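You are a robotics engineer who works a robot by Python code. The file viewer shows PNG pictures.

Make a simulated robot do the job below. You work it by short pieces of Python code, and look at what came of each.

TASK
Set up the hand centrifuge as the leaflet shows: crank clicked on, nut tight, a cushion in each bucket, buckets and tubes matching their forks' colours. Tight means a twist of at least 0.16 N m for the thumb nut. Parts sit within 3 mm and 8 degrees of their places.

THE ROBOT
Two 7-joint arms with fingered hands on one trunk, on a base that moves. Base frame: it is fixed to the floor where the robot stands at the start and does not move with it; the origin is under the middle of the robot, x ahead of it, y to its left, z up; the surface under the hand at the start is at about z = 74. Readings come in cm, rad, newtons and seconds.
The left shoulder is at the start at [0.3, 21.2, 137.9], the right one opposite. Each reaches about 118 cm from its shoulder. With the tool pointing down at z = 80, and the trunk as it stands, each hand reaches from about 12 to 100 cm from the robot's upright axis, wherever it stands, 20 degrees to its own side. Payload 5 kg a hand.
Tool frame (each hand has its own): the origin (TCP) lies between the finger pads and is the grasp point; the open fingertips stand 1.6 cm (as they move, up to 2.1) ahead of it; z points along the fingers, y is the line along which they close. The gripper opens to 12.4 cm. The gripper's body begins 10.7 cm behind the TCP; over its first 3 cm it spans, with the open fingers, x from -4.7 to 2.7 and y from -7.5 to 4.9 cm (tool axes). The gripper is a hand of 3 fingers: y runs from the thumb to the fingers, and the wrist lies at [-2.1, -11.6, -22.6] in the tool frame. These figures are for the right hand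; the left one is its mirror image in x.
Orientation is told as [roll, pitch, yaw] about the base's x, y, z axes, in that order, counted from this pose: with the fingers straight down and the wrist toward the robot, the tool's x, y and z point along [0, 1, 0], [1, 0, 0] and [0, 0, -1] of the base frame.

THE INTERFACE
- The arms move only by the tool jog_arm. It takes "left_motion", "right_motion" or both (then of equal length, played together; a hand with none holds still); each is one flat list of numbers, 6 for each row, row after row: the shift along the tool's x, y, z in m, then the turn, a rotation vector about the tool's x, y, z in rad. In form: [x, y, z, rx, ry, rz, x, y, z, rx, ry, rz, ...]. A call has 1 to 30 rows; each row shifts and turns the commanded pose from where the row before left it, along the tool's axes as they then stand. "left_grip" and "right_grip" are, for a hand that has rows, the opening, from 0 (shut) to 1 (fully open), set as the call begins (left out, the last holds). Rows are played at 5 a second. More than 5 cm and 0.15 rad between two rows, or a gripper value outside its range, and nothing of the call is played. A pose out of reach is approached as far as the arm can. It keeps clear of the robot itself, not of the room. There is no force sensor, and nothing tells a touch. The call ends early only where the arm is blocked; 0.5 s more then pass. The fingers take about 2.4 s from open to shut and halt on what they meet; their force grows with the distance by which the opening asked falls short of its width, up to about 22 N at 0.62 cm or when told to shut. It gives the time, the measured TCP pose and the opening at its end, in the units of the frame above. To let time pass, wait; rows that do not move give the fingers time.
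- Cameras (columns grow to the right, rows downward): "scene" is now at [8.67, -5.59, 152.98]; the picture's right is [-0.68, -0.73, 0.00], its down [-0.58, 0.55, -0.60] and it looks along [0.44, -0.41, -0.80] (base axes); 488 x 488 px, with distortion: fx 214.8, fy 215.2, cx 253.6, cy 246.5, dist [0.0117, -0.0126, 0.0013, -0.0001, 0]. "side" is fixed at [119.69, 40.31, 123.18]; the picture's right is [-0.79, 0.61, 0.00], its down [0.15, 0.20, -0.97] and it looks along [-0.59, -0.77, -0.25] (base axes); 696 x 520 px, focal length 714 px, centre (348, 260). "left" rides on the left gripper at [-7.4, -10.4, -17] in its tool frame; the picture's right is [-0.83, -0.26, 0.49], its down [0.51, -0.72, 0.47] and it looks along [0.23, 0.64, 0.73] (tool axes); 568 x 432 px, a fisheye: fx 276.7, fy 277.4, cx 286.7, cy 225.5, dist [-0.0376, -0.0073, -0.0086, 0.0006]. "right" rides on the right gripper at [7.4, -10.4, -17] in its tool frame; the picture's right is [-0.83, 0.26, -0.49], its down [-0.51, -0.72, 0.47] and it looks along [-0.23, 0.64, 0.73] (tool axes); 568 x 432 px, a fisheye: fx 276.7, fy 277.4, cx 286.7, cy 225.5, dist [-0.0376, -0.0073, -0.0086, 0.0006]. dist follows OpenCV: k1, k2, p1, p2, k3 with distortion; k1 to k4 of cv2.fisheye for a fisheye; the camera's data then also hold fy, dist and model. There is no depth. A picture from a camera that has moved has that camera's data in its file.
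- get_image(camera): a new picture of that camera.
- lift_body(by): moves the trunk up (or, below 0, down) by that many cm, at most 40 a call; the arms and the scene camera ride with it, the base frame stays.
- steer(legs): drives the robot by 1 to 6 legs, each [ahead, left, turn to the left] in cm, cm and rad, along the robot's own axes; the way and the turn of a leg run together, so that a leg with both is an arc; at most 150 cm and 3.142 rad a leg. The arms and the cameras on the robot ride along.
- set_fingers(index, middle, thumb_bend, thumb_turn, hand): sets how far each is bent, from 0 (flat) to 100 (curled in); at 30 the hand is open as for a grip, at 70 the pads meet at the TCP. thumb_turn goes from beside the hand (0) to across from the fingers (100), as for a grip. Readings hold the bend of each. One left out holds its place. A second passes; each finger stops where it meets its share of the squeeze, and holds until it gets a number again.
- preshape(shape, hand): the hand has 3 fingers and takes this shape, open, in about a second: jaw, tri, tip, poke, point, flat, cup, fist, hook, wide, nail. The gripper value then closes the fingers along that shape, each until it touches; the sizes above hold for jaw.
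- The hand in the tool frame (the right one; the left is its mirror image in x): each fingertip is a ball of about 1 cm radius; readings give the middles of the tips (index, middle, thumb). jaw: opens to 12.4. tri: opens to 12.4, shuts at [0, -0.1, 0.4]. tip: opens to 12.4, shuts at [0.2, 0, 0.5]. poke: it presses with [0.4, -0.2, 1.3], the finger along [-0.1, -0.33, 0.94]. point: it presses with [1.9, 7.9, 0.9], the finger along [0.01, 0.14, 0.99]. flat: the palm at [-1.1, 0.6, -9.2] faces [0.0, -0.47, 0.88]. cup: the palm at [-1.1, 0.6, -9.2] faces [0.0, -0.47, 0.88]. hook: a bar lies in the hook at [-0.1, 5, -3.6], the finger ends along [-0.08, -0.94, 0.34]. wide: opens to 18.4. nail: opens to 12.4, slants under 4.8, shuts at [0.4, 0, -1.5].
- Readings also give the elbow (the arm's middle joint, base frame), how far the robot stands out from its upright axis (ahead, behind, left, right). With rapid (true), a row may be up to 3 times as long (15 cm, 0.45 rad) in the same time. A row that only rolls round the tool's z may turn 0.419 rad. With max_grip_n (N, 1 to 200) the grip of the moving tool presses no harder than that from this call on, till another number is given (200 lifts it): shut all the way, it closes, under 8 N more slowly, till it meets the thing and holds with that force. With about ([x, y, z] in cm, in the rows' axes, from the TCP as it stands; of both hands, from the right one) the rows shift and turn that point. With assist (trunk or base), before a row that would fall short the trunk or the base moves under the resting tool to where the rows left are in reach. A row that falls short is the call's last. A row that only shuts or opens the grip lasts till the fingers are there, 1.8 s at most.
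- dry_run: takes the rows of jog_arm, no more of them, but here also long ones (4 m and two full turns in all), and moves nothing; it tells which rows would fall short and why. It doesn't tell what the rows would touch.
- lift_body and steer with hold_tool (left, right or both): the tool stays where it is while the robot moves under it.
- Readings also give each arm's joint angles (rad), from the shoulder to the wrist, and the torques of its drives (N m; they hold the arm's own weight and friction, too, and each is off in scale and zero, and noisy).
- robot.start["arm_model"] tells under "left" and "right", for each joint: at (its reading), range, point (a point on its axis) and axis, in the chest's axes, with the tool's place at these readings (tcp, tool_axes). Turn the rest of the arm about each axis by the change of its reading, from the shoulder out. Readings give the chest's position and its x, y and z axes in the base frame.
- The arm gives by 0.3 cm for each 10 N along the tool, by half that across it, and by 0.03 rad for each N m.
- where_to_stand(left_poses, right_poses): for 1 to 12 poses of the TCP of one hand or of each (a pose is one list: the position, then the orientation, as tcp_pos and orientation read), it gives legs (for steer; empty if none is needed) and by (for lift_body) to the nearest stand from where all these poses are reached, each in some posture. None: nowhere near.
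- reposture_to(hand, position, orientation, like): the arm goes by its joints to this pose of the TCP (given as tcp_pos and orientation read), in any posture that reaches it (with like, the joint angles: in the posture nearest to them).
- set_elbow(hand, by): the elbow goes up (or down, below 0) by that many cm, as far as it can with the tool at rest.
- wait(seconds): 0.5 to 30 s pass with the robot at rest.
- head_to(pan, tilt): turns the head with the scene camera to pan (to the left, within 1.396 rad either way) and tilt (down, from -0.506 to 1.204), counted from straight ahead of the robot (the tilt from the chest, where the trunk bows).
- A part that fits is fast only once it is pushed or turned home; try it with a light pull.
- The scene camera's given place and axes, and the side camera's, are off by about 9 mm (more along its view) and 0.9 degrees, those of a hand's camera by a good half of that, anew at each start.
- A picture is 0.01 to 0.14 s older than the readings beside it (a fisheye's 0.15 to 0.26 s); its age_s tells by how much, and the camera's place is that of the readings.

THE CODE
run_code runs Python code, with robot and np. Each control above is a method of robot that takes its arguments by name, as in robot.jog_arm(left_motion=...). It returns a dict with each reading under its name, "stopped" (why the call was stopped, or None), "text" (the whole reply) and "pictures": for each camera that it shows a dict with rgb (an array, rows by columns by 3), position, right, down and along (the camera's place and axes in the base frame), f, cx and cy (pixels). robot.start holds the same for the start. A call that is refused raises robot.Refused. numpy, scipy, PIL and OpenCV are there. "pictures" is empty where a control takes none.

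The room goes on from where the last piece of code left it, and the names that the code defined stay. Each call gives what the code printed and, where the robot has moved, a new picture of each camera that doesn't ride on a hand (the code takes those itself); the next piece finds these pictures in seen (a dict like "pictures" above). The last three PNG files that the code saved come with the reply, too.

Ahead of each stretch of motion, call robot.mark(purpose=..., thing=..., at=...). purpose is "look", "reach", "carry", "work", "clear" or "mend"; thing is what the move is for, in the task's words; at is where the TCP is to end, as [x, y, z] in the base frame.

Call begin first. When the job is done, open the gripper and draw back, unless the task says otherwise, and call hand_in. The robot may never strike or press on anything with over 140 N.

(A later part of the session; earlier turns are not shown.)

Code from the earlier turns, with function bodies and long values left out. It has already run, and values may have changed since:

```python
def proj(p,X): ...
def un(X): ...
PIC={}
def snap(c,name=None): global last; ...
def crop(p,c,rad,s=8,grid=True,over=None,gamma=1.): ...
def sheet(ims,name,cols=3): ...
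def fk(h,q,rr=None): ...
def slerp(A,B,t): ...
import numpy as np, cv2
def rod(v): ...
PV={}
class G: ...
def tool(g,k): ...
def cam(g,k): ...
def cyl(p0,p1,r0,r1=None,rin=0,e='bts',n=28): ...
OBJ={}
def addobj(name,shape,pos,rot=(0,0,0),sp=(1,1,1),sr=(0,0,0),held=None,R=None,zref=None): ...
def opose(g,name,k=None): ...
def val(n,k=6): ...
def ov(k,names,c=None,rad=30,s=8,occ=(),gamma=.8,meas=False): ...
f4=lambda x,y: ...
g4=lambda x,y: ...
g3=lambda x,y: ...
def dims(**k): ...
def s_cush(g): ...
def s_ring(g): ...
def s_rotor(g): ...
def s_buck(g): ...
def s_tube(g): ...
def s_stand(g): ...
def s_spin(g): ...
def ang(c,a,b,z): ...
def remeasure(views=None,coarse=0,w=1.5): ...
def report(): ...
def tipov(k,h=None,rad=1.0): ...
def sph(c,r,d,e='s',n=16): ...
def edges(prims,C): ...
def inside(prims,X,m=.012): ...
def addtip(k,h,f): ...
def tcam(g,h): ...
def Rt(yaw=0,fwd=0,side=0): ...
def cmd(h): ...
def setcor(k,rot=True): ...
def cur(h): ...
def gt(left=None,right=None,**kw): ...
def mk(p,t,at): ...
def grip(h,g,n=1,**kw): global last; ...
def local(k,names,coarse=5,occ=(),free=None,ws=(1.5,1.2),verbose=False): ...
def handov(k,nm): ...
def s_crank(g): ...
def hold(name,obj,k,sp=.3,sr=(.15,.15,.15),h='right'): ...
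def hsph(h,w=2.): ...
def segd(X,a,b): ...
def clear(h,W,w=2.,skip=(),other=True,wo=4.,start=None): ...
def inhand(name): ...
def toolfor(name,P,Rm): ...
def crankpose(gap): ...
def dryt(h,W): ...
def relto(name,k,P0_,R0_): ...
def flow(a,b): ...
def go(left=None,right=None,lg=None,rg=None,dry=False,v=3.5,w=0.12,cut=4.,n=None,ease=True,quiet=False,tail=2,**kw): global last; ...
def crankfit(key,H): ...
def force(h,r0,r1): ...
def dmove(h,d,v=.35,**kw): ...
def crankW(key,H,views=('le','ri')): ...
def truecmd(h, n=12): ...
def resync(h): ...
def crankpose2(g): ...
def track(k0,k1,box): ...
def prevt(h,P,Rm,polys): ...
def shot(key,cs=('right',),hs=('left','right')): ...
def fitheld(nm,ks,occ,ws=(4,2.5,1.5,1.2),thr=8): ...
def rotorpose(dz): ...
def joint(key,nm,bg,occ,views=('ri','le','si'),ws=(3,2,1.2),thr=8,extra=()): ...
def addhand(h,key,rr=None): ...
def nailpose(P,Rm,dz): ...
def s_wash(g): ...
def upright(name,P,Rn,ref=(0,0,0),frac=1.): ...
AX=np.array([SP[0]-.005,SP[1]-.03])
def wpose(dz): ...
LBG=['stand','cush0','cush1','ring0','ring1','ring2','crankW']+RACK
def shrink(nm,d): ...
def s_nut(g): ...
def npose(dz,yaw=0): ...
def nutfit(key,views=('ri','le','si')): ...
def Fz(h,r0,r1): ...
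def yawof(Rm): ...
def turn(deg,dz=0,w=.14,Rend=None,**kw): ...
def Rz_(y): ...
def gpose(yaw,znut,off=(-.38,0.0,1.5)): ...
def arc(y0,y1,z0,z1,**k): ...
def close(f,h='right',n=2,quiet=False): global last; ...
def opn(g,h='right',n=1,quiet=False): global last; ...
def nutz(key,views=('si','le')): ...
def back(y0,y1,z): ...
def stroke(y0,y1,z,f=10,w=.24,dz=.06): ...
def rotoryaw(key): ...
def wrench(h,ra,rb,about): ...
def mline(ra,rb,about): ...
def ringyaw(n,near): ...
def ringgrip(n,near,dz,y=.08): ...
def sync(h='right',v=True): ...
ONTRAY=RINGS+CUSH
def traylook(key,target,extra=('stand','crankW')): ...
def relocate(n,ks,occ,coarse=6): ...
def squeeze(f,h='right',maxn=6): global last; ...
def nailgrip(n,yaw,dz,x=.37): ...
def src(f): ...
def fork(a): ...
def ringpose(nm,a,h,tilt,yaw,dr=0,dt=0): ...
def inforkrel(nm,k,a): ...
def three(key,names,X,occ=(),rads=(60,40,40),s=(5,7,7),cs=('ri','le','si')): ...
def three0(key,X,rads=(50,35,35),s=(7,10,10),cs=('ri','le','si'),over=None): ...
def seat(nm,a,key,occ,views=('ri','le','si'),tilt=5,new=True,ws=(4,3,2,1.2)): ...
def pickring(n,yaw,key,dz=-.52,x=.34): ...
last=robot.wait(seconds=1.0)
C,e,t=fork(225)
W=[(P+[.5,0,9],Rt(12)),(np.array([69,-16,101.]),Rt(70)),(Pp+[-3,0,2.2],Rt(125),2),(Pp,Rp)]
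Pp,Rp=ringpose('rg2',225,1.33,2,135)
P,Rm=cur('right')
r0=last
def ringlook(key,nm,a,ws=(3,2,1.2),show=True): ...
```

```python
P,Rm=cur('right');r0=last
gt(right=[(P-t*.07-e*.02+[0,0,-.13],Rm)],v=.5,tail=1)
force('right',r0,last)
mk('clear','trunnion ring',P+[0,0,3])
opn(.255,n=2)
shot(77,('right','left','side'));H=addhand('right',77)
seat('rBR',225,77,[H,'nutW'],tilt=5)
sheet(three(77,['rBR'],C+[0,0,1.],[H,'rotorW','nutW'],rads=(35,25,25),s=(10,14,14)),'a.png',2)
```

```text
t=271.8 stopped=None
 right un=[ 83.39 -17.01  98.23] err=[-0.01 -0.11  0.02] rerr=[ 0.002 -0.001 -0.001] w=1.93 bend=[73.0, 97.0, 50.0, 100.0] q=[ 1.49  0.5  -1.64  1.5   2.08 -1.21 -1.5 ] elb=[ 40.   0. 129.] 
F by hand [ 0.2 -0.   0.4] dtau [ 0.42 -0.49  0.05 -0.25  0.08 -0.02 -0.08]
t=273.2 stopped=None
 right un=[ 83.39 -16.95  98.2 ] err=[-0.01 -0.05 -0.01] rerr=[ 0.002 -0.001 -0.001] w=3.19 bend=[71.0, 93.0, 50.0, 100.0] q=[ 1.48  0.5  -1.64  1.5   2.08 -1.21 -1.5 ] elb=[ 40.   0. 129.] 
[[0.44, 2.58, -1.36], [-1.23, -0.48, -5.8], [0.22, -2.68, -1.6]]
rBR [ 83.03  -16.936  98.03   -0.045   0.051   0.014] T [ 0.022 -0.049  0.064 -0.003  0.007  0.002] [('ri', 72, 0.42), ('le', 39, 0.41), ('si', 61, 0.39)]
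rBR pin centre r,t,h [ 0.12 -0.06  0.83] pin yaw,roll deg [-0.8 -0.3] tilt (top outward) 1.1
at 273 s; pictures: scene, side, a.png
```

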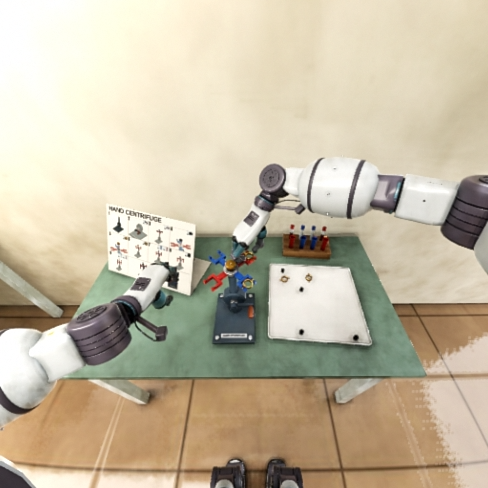

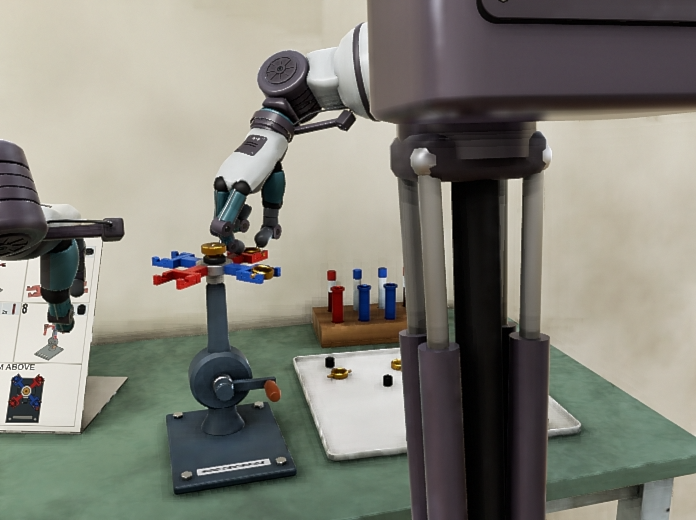

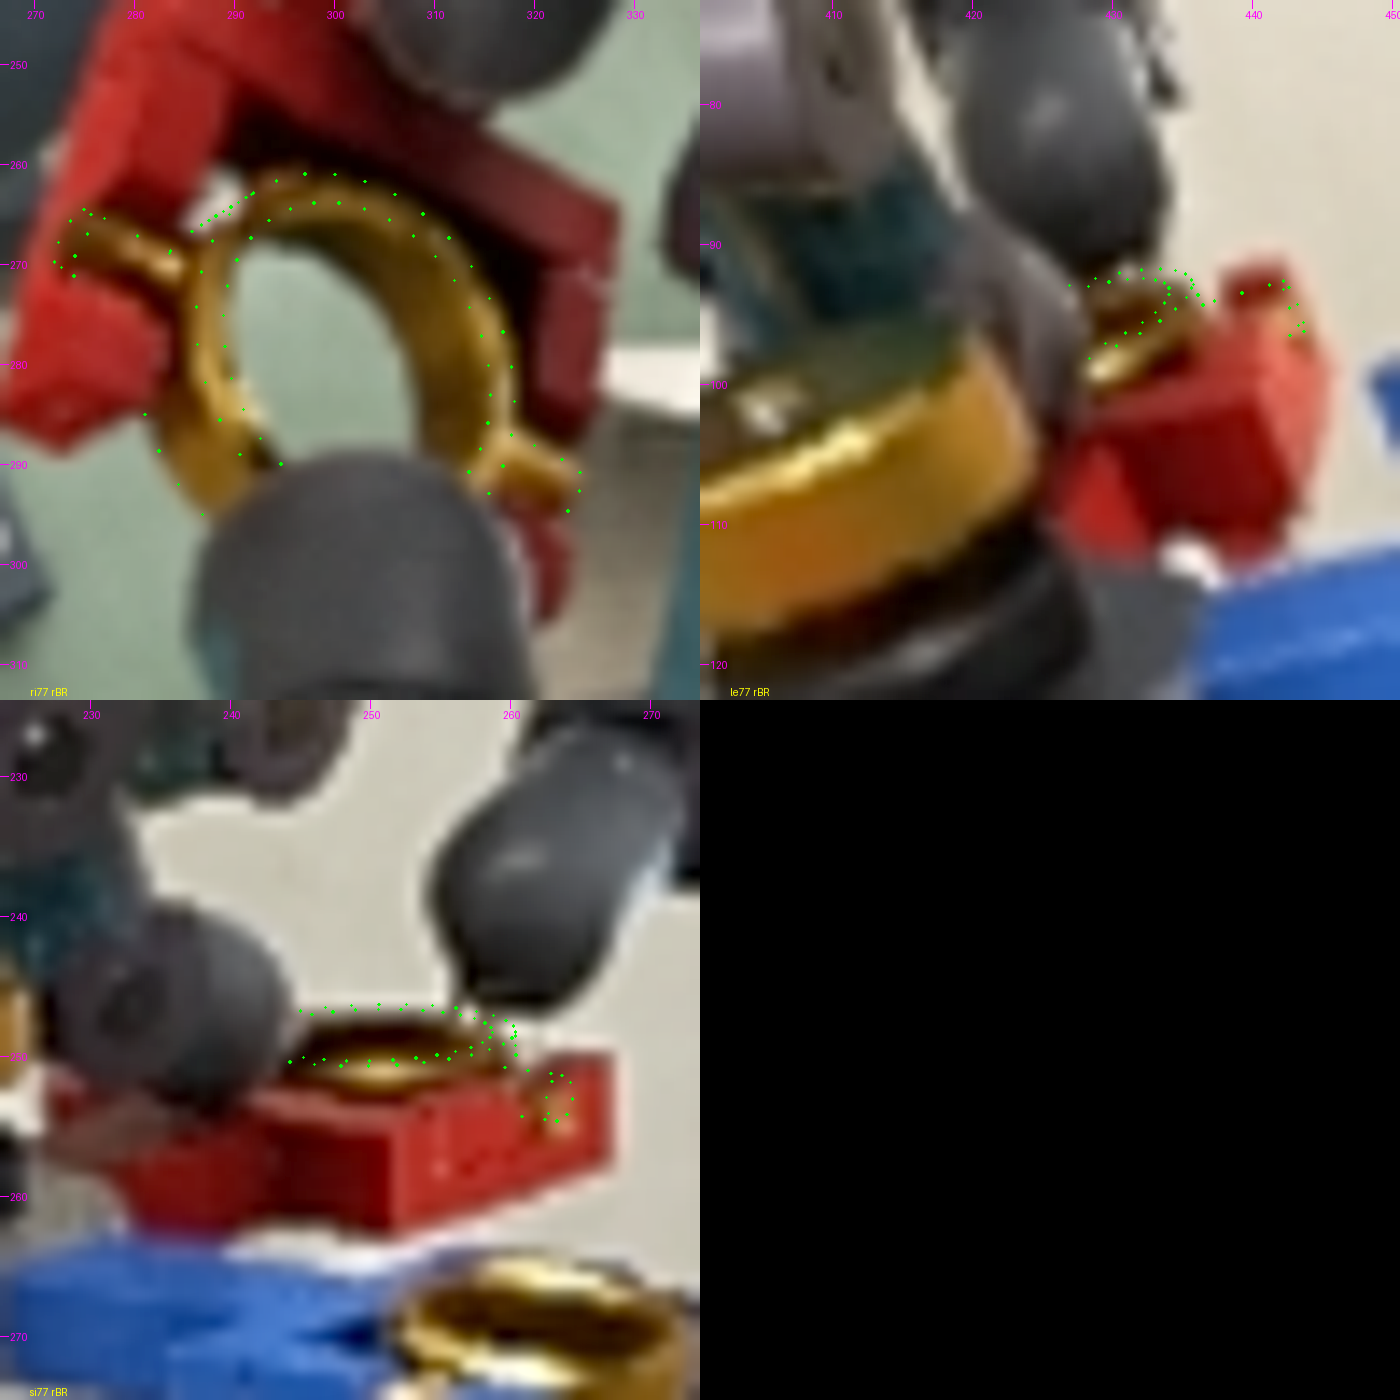

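```python
sync('right')
P,Rm=cur('right')
yw=ringyaw('ring1',80)-28;print(yw)
Pg,Rg=nailgrip('ring1',yw,1.0,x=.34)
W=[(P+[0,0,3.2]+e*.3,Rm,1.5),(np.array([73,-20,101.5]),Rt(112)),(np.array([59,-24.5,88.]),Rt(65)),(Pg+[0,0,4],Rg,2),(Pg,Rg)]
clear('right',W[1:],w=3.9,start=W[0][:2]);gt(right=W,dry=True)
mk('reach','trunnion ring',Pg)
gt(right=W,rg=.31,tail=2)
shot(78)
H=traylook(78,'ring1');relocate('ring1',['ri78'],[H],coarse=3)
g=G();P,Rm=tool(g,'ri78');a,b=opose(g,'ring1','ri78');print(Rm.T@(a-P))
sheet([ov('ri78',['ring1'],c=(305,272),rad=75,s=6,occ=[H])],'a.png')
```

```text
sync [0.05 0.03 0.03] [-0.    -0.     0.001] 0.09
52.801506313887245
{'column': (2.5, 0, [83.0, -17.0, 101.0]), 'rack': (7.5, 9, [57.0, -26.0, 76.0]), 'rotor': (1.0, 0, [83.0, -17.0, 101.0]), 'table': (-0.5, 10, [57.0, -26.0, 75.0])}
18 every row is in reach
t=277.0 stopped=None
 right un=[ 57.23 -25.38  75.55] err=[-0.09  0.17  0.08] rerr=[-0.001 -0.002  0.003] w=3.80 bend=[69.0, 93.0, 50.0, 100.0] q=[ 1.27  0.82 -1.81  1.38  1.77 -0.39 -0.59] elb=[ 27.  11. 123.] 
ring1 [ 57.468 -25.214   0.      0.      0.      1.413] T [-0.026 -0.073  0.079  0.003  0.001 -0.001]
ring1 [ 57.472 -25.204   0.      0.      0.      1.418]
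[0.397 0.11  1.066]
at 277 s; pictures: scene, side, a.png
```

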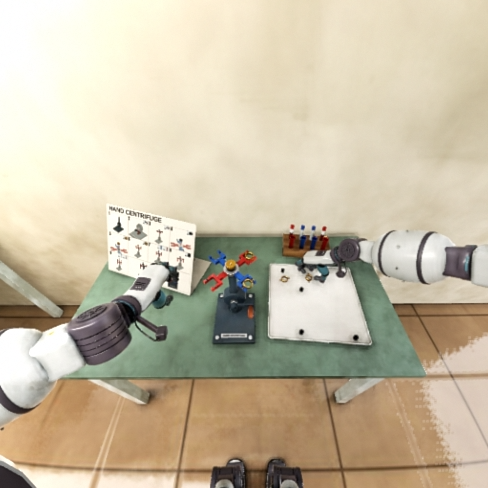

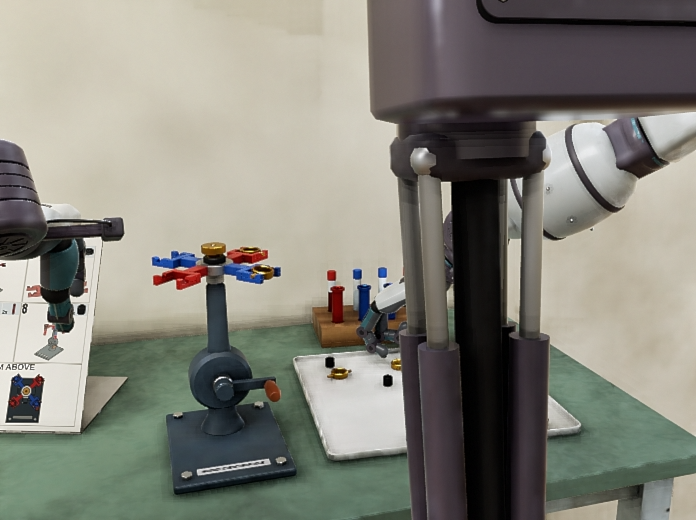

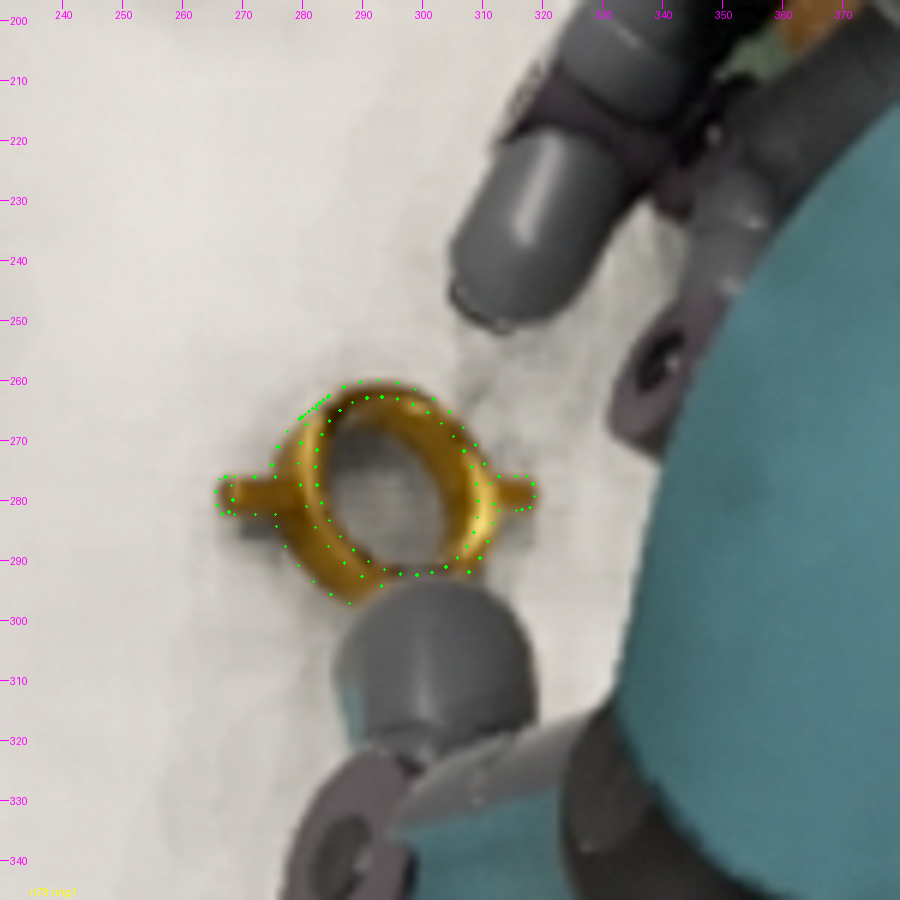

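```python
setcor('ri78')
def Fh(r0,r1,h='right'):
    P,Rm,pts,ax=fk(h,r1[h+'_joint angles'],r1);J=np.array([np.cross(a,(P-p)/100) for a,p in zip(ax,pts)]);dt=np.array(r1[h+'_joint torques'])-r0[h+'_joint torques']
    W=np.array([1,1,1,1,3,3,3.]);return un(np.linalg.lstsq(J*W[:,None],dt*W,rcond=None)[0])
def pickring(n,yaw,key,dz=-.64,x=.36):
    Pg,Rg=nailgrip(n,yaw,dz,x=x);r0=last
    gt(right=[(Pg,Rg)],v=.6,tail=1);F=Fh(r0,last);print('F',F.round(1))
    if F[2]>-2:
        gt(right=[(Pg-[0,0,.12],Rg)],v=.6,tail=1);print('F',Fh(r0,last).round(1))
    squeeze(5,maxn=4)
    Pq,Rq=opose(G(),n);addobj('rg'+n[-1],s_ring,[.36,-.11,-.48],sp=(.2,.2,.2),sr=(.1,.08,.1),held='right',R=Rg.T@Rq)
    if n in ONTRAY: ONTRAY.remove(n)
    if n in LBG: LBG.remove(n)
    mk('carry','trunnion ring',Pg+[0,0,3.2])
    gt(right=[(Pg+[0,0,3.2],Rg)],v=.8,tail=2)
    shot(key);H=addhand('right',key);fitheld('rg'+n[-1],['ri%d'%key],[H]);print(last['right_fingertips'],inhand('rg'+n[-1]))
    sheet([ov('ri%d'%key,['rg'+n[-1]],c=(305,272),rad=50,s=8,occ=[H])],'a.png')
pickring('ring1',ringyaw('ring1',80)-28,79)
```

```text
cor right [-0.177  0.09   0.075] [0.003 0.    0.001]
t=278.3 stopped=None
 right un=[ 57.49 -25.7   73.88] err=[-0.03 -0.06  0.12] rerr=[-0.004 -0.006  0.002] w=3.79 bend=[70.0, 93.0, 50.0, 100.0] q=[ 1.24  0.79 -1.79  1.34  1.82 -0.39 -0.66] elb=[ 28.  11. 122.] 
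F [-0.3  0.8 -3. ]
squeeze [2.59, 2.27, 2.27] 280.7 [[0.53, 2.01, -1.52], [-1.28, -0.29, -6.83], [0.34, -2.34, -1.66]]
t=282.5 stopped=None
 right un=[ 57.49 -25.61  76.88] err=[-0.03  0.03 -0.08] rerr=[-0.001 -0.001  0.004] w=2.21 bend=[72.0, 99.0, 50.0, 100.0] q=[ 1.3   0.82 -1.83  1.4   1.78 -0.4  -0.59] elb=[ 27.  11. 124.] 
rg1 [ 0.319 -0.084 -0.41   0.132 -0.007  0.043] [0.038 0.055 0.074 0.017 0.012 0.008] [('ri79', 81, np.float64(0.33))]
[[0.51, 2.04, -1.37], [-1.28, -0.29, -6.83], [0.32, -2.36, -1.72]] (array([ 0.319, -0.084, -0.41 ]), array([[ 0.902, -0.431,  0.007],
       [-0.428, -0.894,  0.132],
       [-0.05 , -0.122, -0.991]]))
at 283 s; pictures: scene, side, a.png
```

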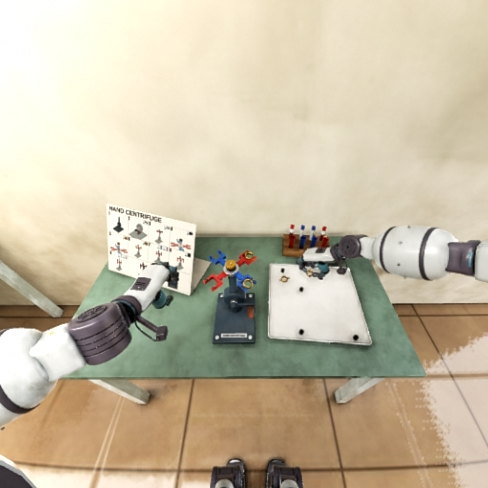

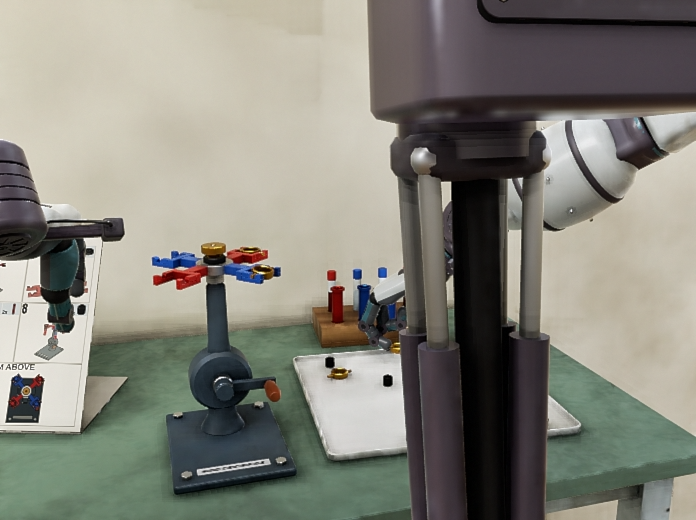

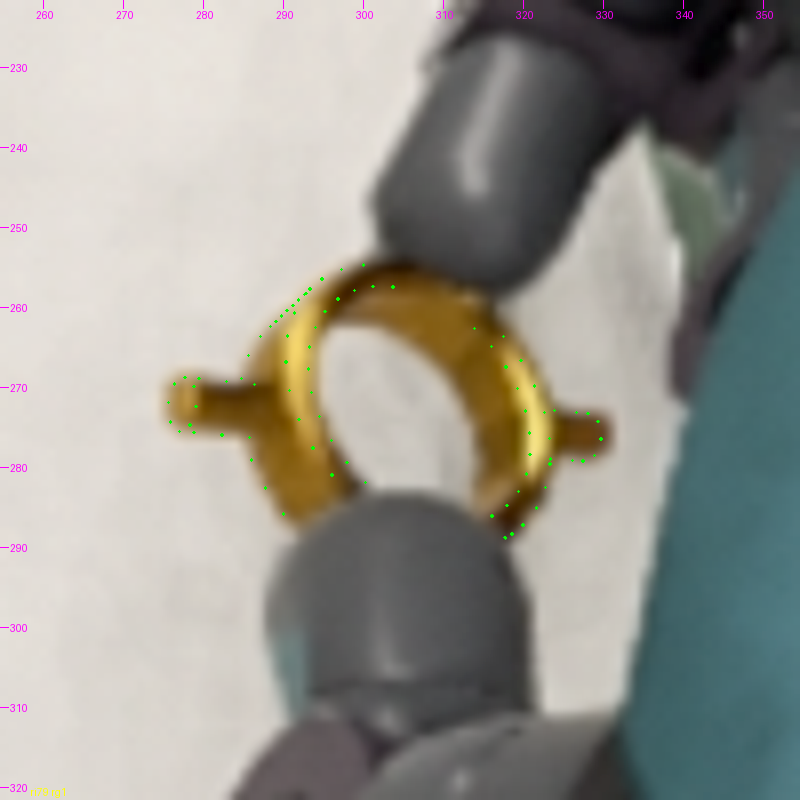

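```python
C,e,t=fork(45)
a_,b_=inhand('rg1');OBJ['rg1']
addobj('rg1',s_ring,[.35,-.1,-.46],sp=(.2,.2,.2),sr=(.12,.08,.1),held='right',R=rod([-.05,0,0])@b_)
Pp,Rp=ringpose('rg1',45,2.9,5,107);print(Pp,Rp)
P,Rm=cur('right')
W=[(P+[1.5,1,10],Rt(58)),(np.array([72,-14,104.]),Rt(85),6),(Pp+[-3,0,3.6],Rt(105),2.5),(Pp,Rp)]
clear('right',W[:-1],w=2.5);clear('right',W,w=2.5);gt(right=W,dry=True)
```

```text
[94.324 -6.372 99.614] [[-0.329  0.944  0.012]
 [ 0.944  0.329 -0.03 ]
 [-0.032  0.001 -0.999]]
{'column': (1.2, 5, [85.0, -9.0, 103.0]), 'rotor': (2.8, 5, [91.0, -7.0, 103.0]), 'table': (1.1, 10, [57.0, -26.0, 77.0]), 'other': (7.8, 8, [91.0, -6.0, 103.0])}
{'column': (1.2, 5, [86.0, -9.0, 103.0]), 'rotor': (-0.8, 10, [94.0, -6.0, 100.0]), 'table': (1.1, 10, [57.0, -26.0, 77.0]), 'other': (4.0, 9, [94.0, -6.0, 100.0])}
21 every row is in reach
at 283 s; pictures: scene, side
```

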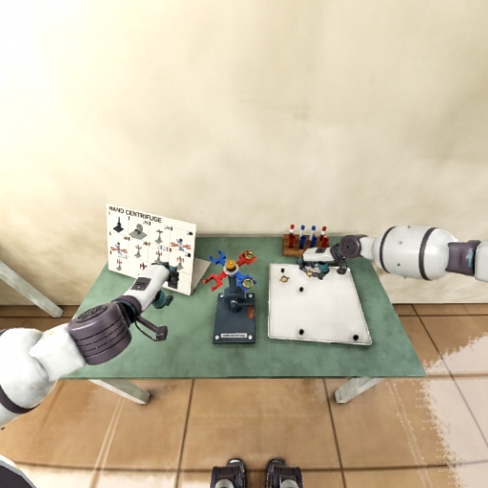

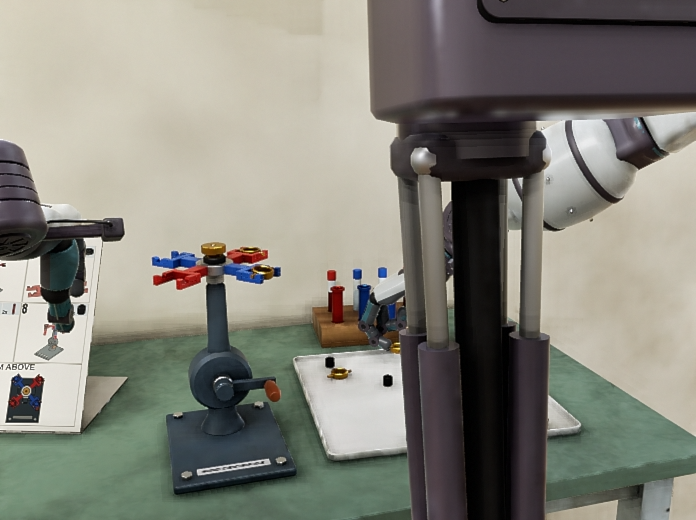

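```python
mk('carry','trunnion ring',Pp)
gt(right=W,tail=2)
H=ringlook(80,'rg1',45)
```

```text
t=286.9 stopped=None
 right un=[94.42 -6.43 99.47] err=[-0.08  0.03 -0.07] rerr=[0.005 0.001 0.004] w=0.02 bend=[76.0, 100.0, 54.0, 100.0] q=[ 1.57  0.44 -1.77  1.83  1.78 -0.8  -0.69] elb=[ 42.  -2. 132.] 
rg1 [ 0.398 -0.264 -0.497  0.138 -0.004  0.1  ] T [ 0.015 -0.036 -0.001 -0.001  0.001 -0.004] [('le', 15, 0.57), ('si', 26, 0.47)]
rg1 pin centre r,t,h [-0.02 -0.02  2.76] pin yaw,roll deg [6.2 2.5] tilt (top outward) 12.2
[ 0.398 -0.264 -0.497] [ 0.003  0.219 -0.976] 0.02
at 287 s; pictures: scene, side, a.png
```

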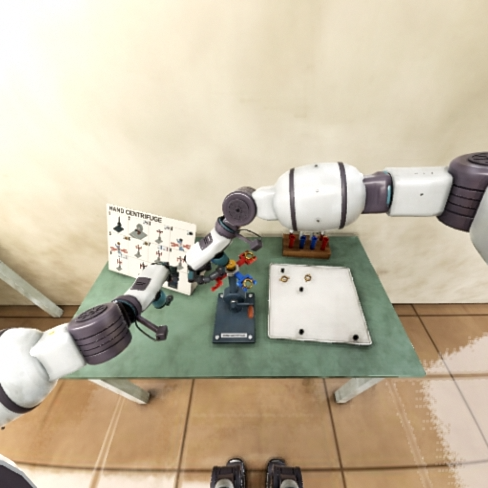

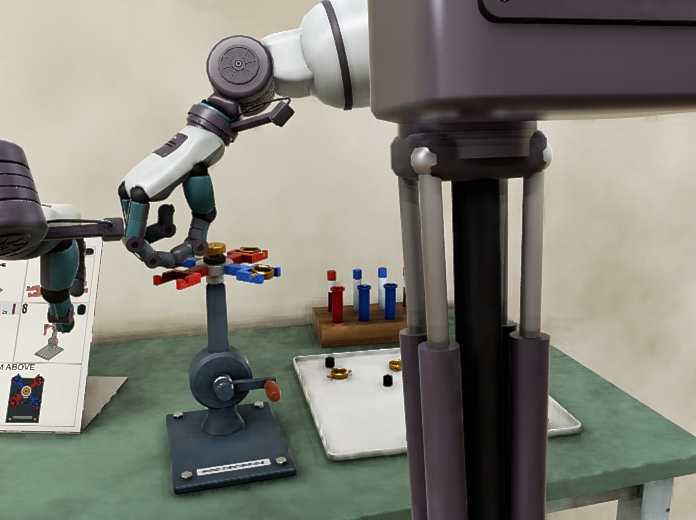

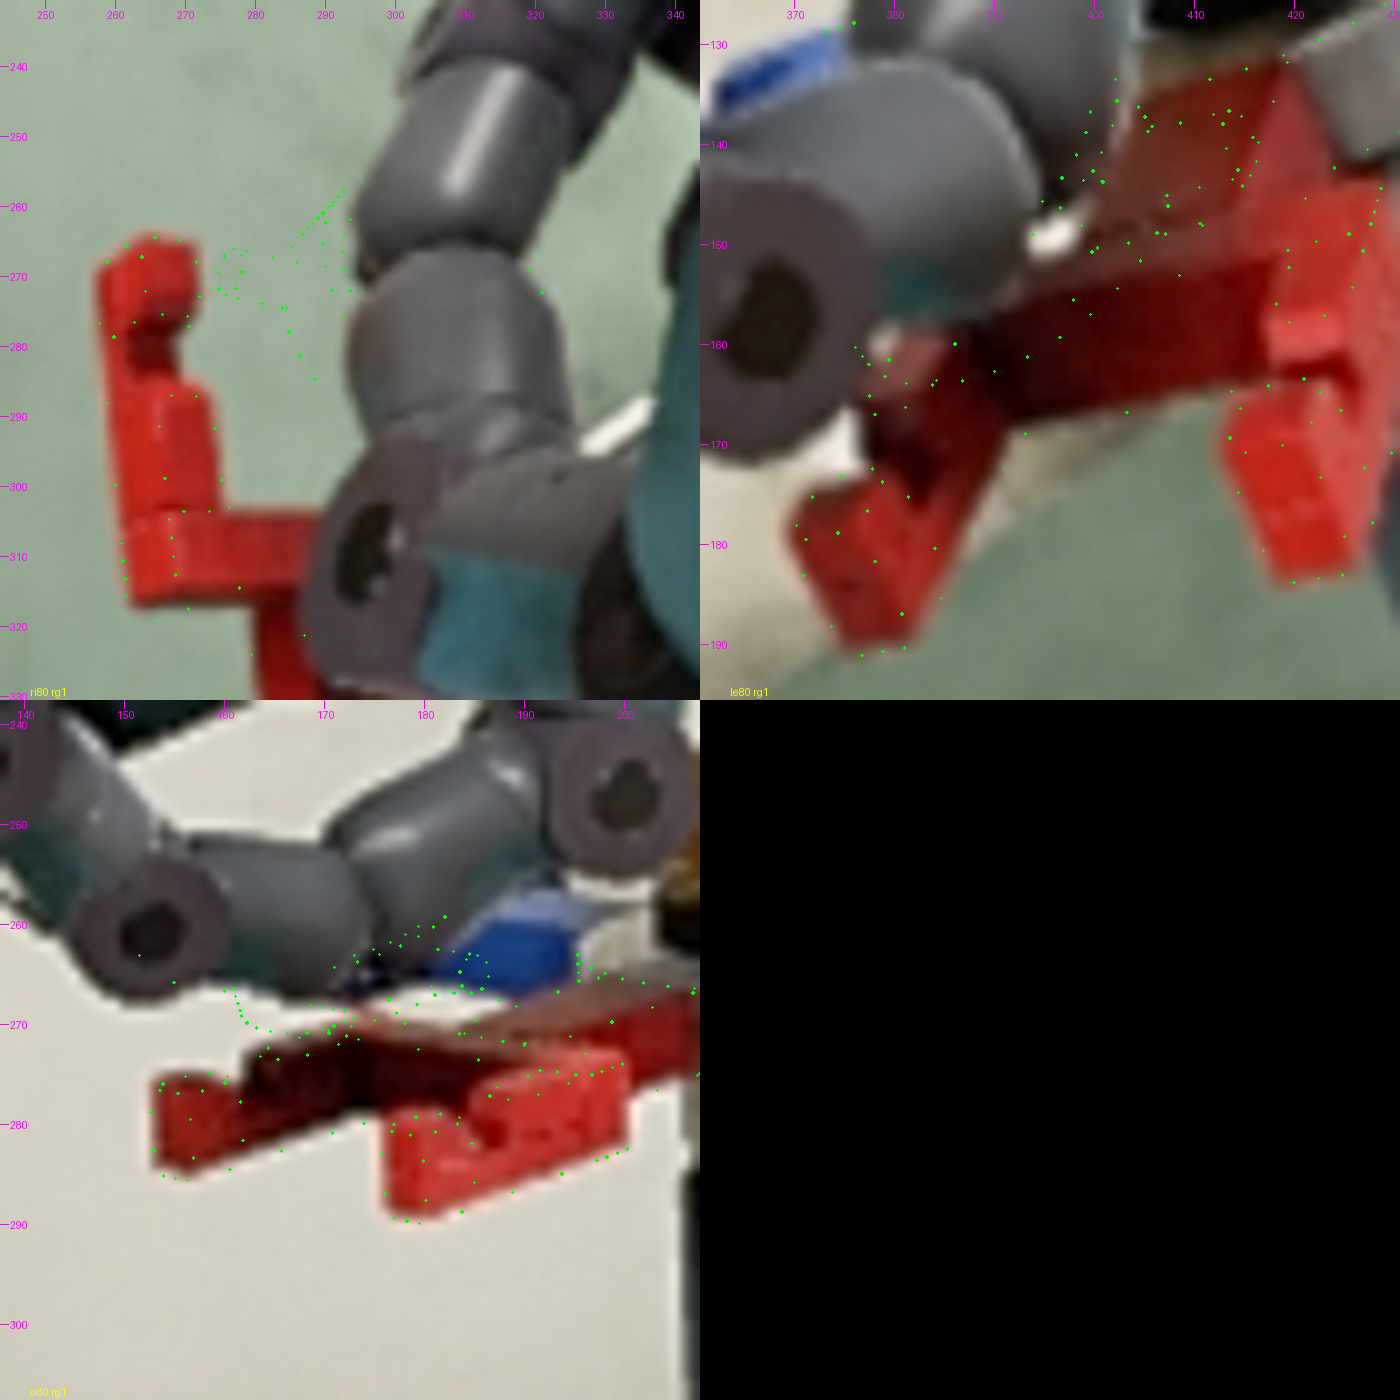

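```python
snap('scene','sc80');
X=np.array([57.5,-25.2,74.9])
print([k for k in PIC if k.startswith('sc')][-5:])
ims=[crop(PIC['sc80'],proj(cam(G(),'sc80'),X[None])[0],25,14),crop(PIC['si80'],proj(cam(G(),'si80'),X[None])[0],25,14),crop(PIC['le80'],proj(cam(G(),'le80'),X[None])[0],25,14),ov('sc80',['ring1','ring0','cush1'],c=proj(cam(G(),'sc80'),X[None])[0],rad=25,s=14)]
sheet(ims,'a.png',2)
```

```text
['sc1', 'sc2', 'sc3', 'sc4', 'sc80']
at 287 s; pictures: a.png
```

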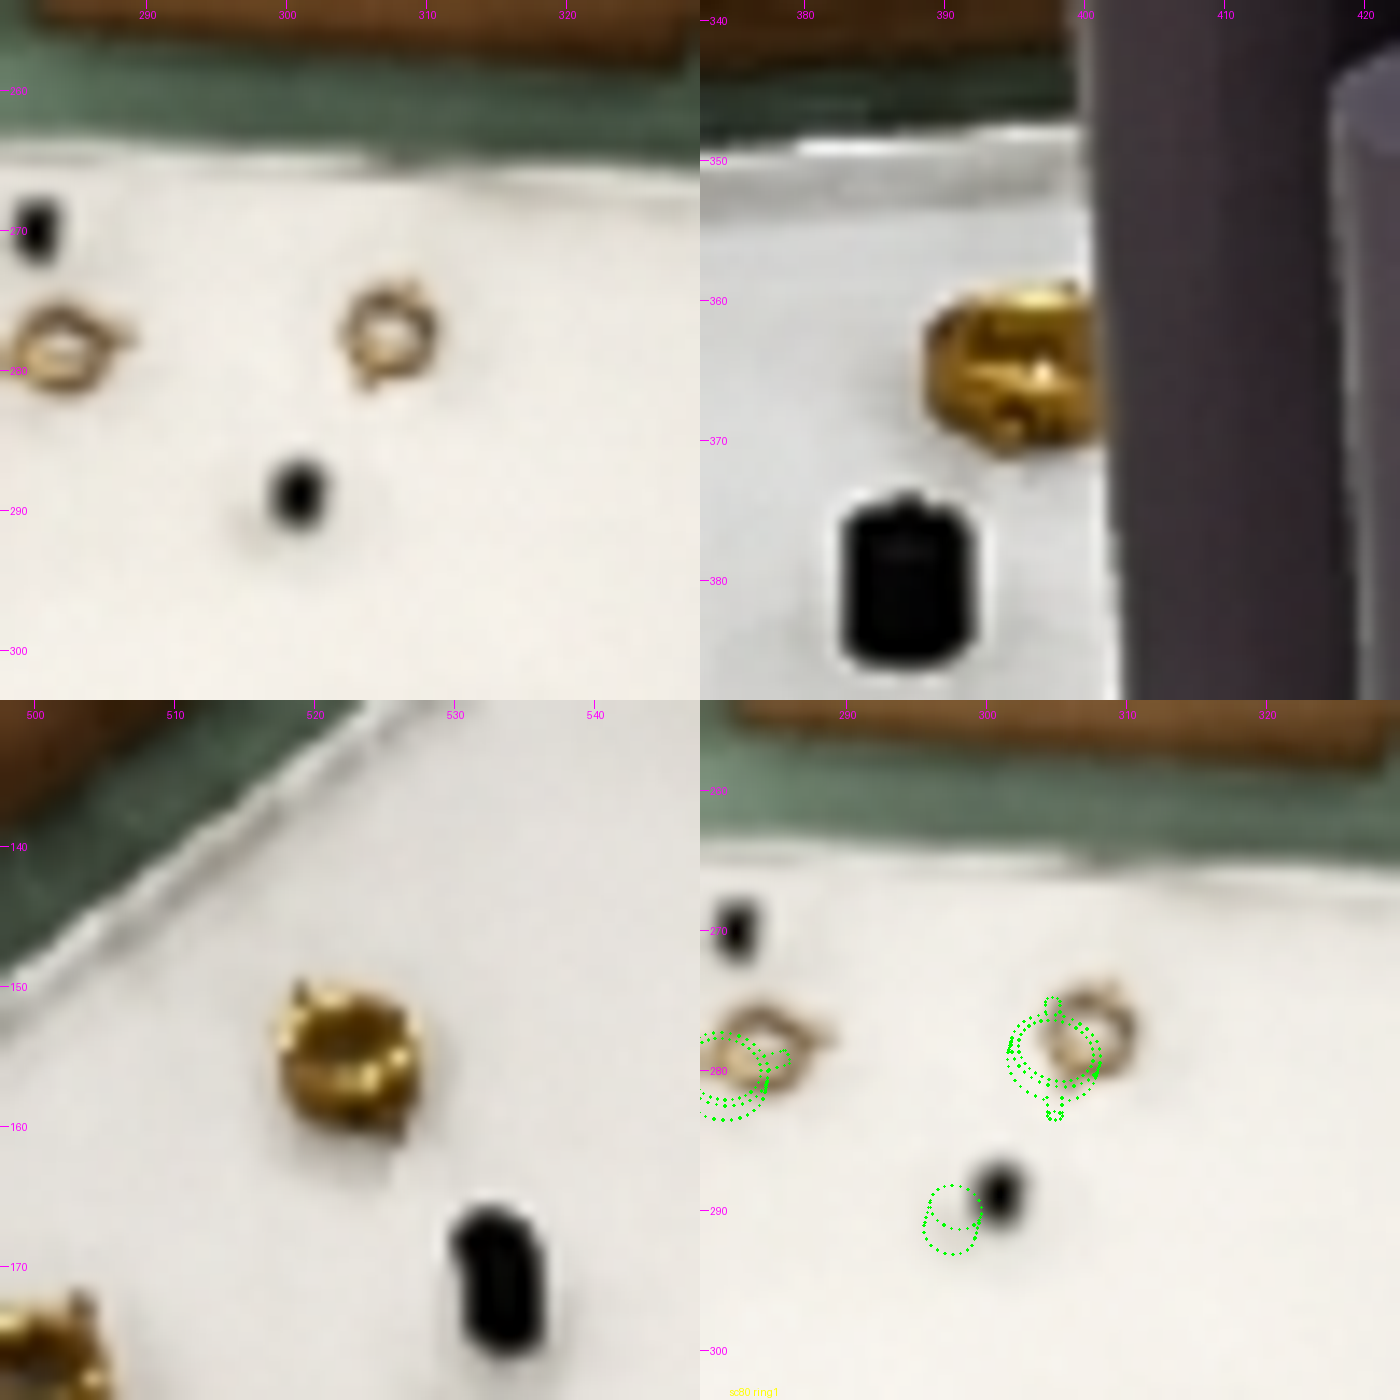

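```python
PV['ring1.0']=57.9;PV['ring1.1']=-25.3;PV['ring1.5']=np.radians(61)
relocate('ring1',['le80'],[],coarse=3)
print(np.degrees(val('ring1')[5]))
sheet([ov('le80',['ring1'],c=proj(cam(G(),'le80'),X[None])[0],rad=15,s=20),ov('si80',['ring1'],c=proj(cam(G(),'si80'),X[None])[0],rad=15,s=20),crop(PIC['ri78'],(284,216),(284,216),1)],'a.png',3)
ONTRAY.append('ring1')
```

```text
ring1 [ 57.903 -25.019   0.      0.      0.      1.023]
58.63605475948665
at 287 s; pictures: a.png
```

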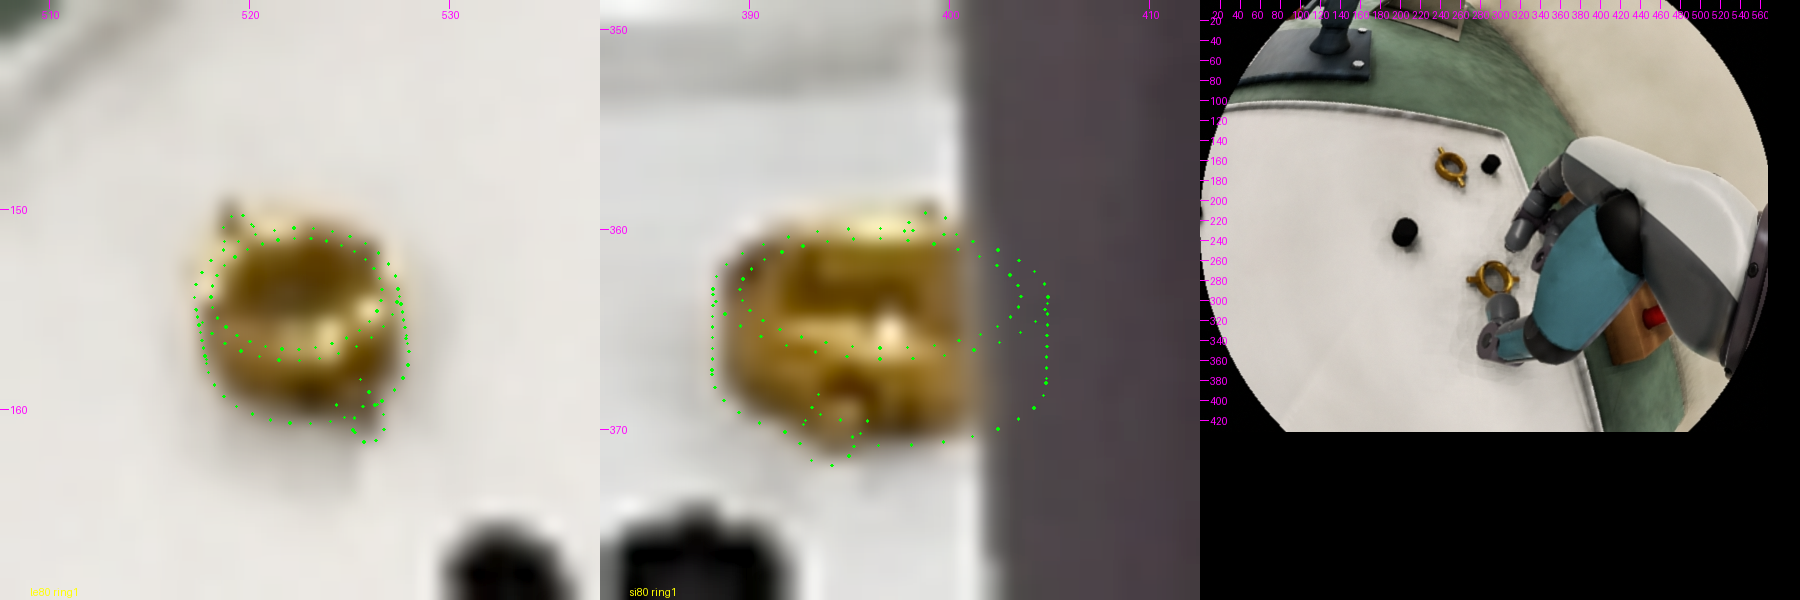

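```python
P,Rm=cur('right')
yw=ringyaw('ring1',60)
Pg,Rg=nailgrip('ring1',yw,1.0,x=.36)
W=[(P+[-1,.5,4.],Rm,2),(np.array([74,-13,104.]),Rt(88),6),(np.array([59,-24,88.]),Rt(63)),(Pg+[0,0,4],Rg,2),(Pg,Rg)]
clear('right',W[1:],w=3.9,start=W[0][:2]);gt(right=W,dry=True)
mk('mend','trunnion ring',Pg)
gt(right=W,rg=.31,tail=2,max_grip_n=200)
shot(81)
H=traylook(81,'ring1');relocate('ring1',['ri81'],[H],coarse=3)
g=G();P,Rm=tool(g,'ri81');a,b=opose(g,'ring1','ri81');print(Rm.T@(a-P))
sheet([ov('ri81',['ring1'],c=(305,272),rad=75,s=6,occ=[H]),crop(PIC['ri81'],proj(cam(G(),'ri81'),opose(G(),'cush1')[0][None]+[0,0,.7])[0],28,16,gamma=.5)],'a.png')
```

```text
{'column': (1.5, 5, [85.0, -9.0, 104.0]), 'rotor': (3.2, 10, [88.0, -8.0, 104.0]), 'table': (-0.5, 10, [58.0, -25.0, 75.0]), 'other': (5.6, 7, [93.0, -6.0, 104.0])}
21 every row is in reach
t=291.2 stopped=None
 right un=[ 58.07 -25.51  75.41] err=[ 0.09 -0.04  0.01] rerr=[ 0.001 -0.001  0.007] w=3.79 bend=[68.0, 93.0, 50.0, 100.0] q=[ 1.24  0.8  -1.76  1.34  1.89 -0.46 -0.81] elb=[ 28.  11. 122.] 
ring1 [ 57.869 -25.078   0.      0.      0.      1.036] T [-0.134 -0.022  0.075  0.002 -0.001 -0.002]
ring1 [ 57.863 -25.083   0.      0.      0.      1.039]
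[ 0.291 -0.258  1.003]
at 291 s; pictures: scene, side, a.png
```

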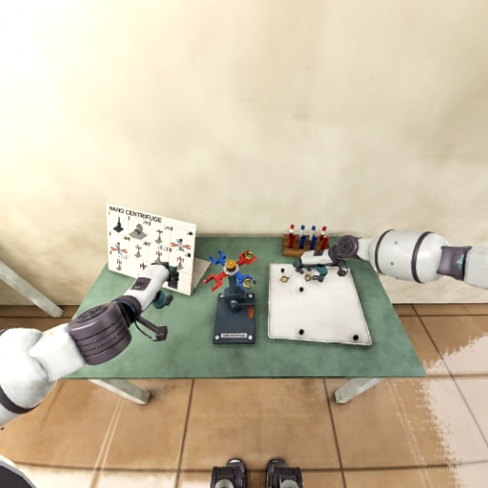

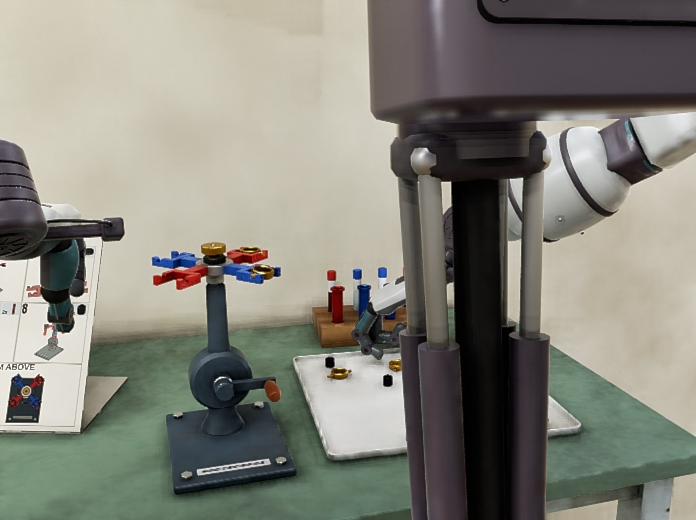

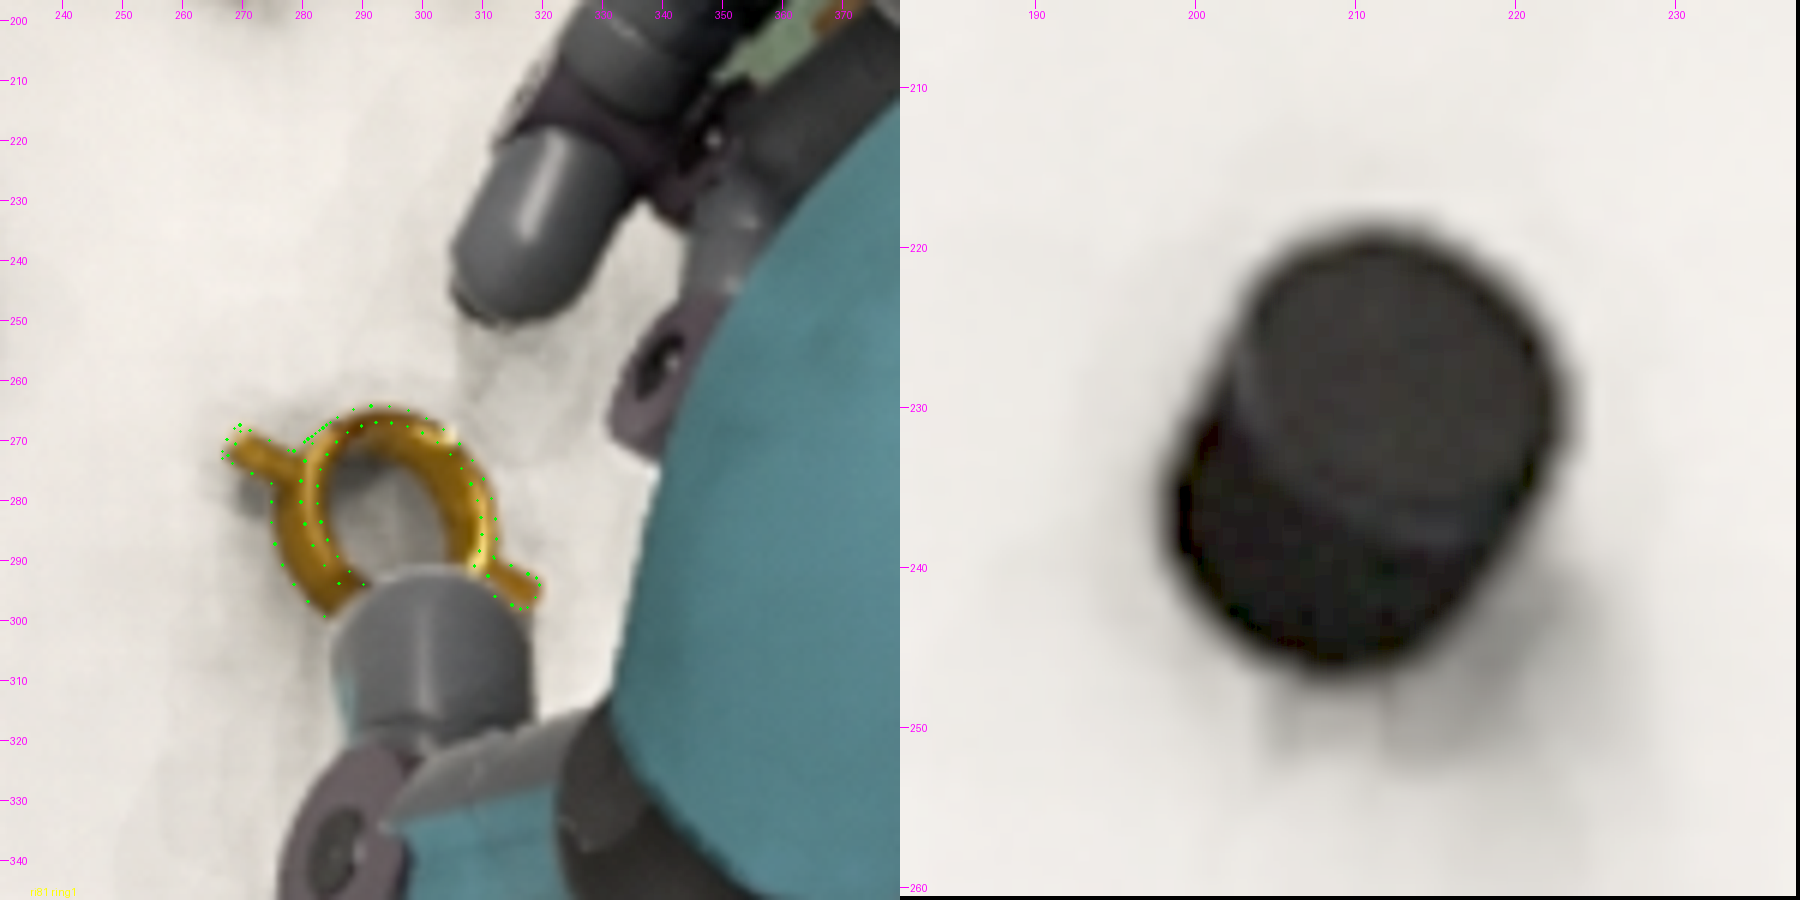

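```python
setcor('ri81')
yw=ringyaw('ring1',60)
Pg,Rg=nailgrip('ring1',yw,-.70,x=.34);Pg=Pg+Rg@[0,.05,0];r0=last
gt(right=[(Pg,Rg)],v=.6,tail=2);print(Fh(r0,last).round(1),last['right_fingertips'])
shot(82)
H=traylook(82,'ring1')
g=G();P,Rm=tool(g,'ri82');a,b=opose(g,'ring1','ri82');print(Rm.T@(a-P),Rm.T@b)
sheet([crop(PIC['ri66'],(305,272),50,8),crop(PIC['ri82'],(305,272),50,8)],'a.png')
```

```text
cor right [-0.047  0.003  0.078] [ 0.003 -0.003  0.005]
t=292.8 stopped=None
 right un=[ 57.99 -25.54  73.9 ] err=[ 0.13 -0.09  0.2 ] rerr=[-0.    -0.002  0.003] w=3.80 bend=[70.0, 93.0, 50.0, 100.0] q=[ 1.21  0.78 -1.74  1.31  1.9  -0.47 -0.85] elb=[ 28.  11. 121.] 
[ 0.2  1.4 -4.5] [[0.38, 2.93, -1.54], [-1.34, -0.54, -5.68], [0.38, -3.0, -1.6]]
ring1 [ 57.867 -25.084   0.      0.      0.      1.038] T [-0.145 -0.    -0.048  0.002  0.002 -0.001]
[ 0.385 -0.202 -0.587] [[ 1.    -0.003 -0.003]
 [-0.003 -1.    -0.001]
 [-0.003  0.001 -1.   ]]
at 293 s; pictures: scene, side, a.png
```

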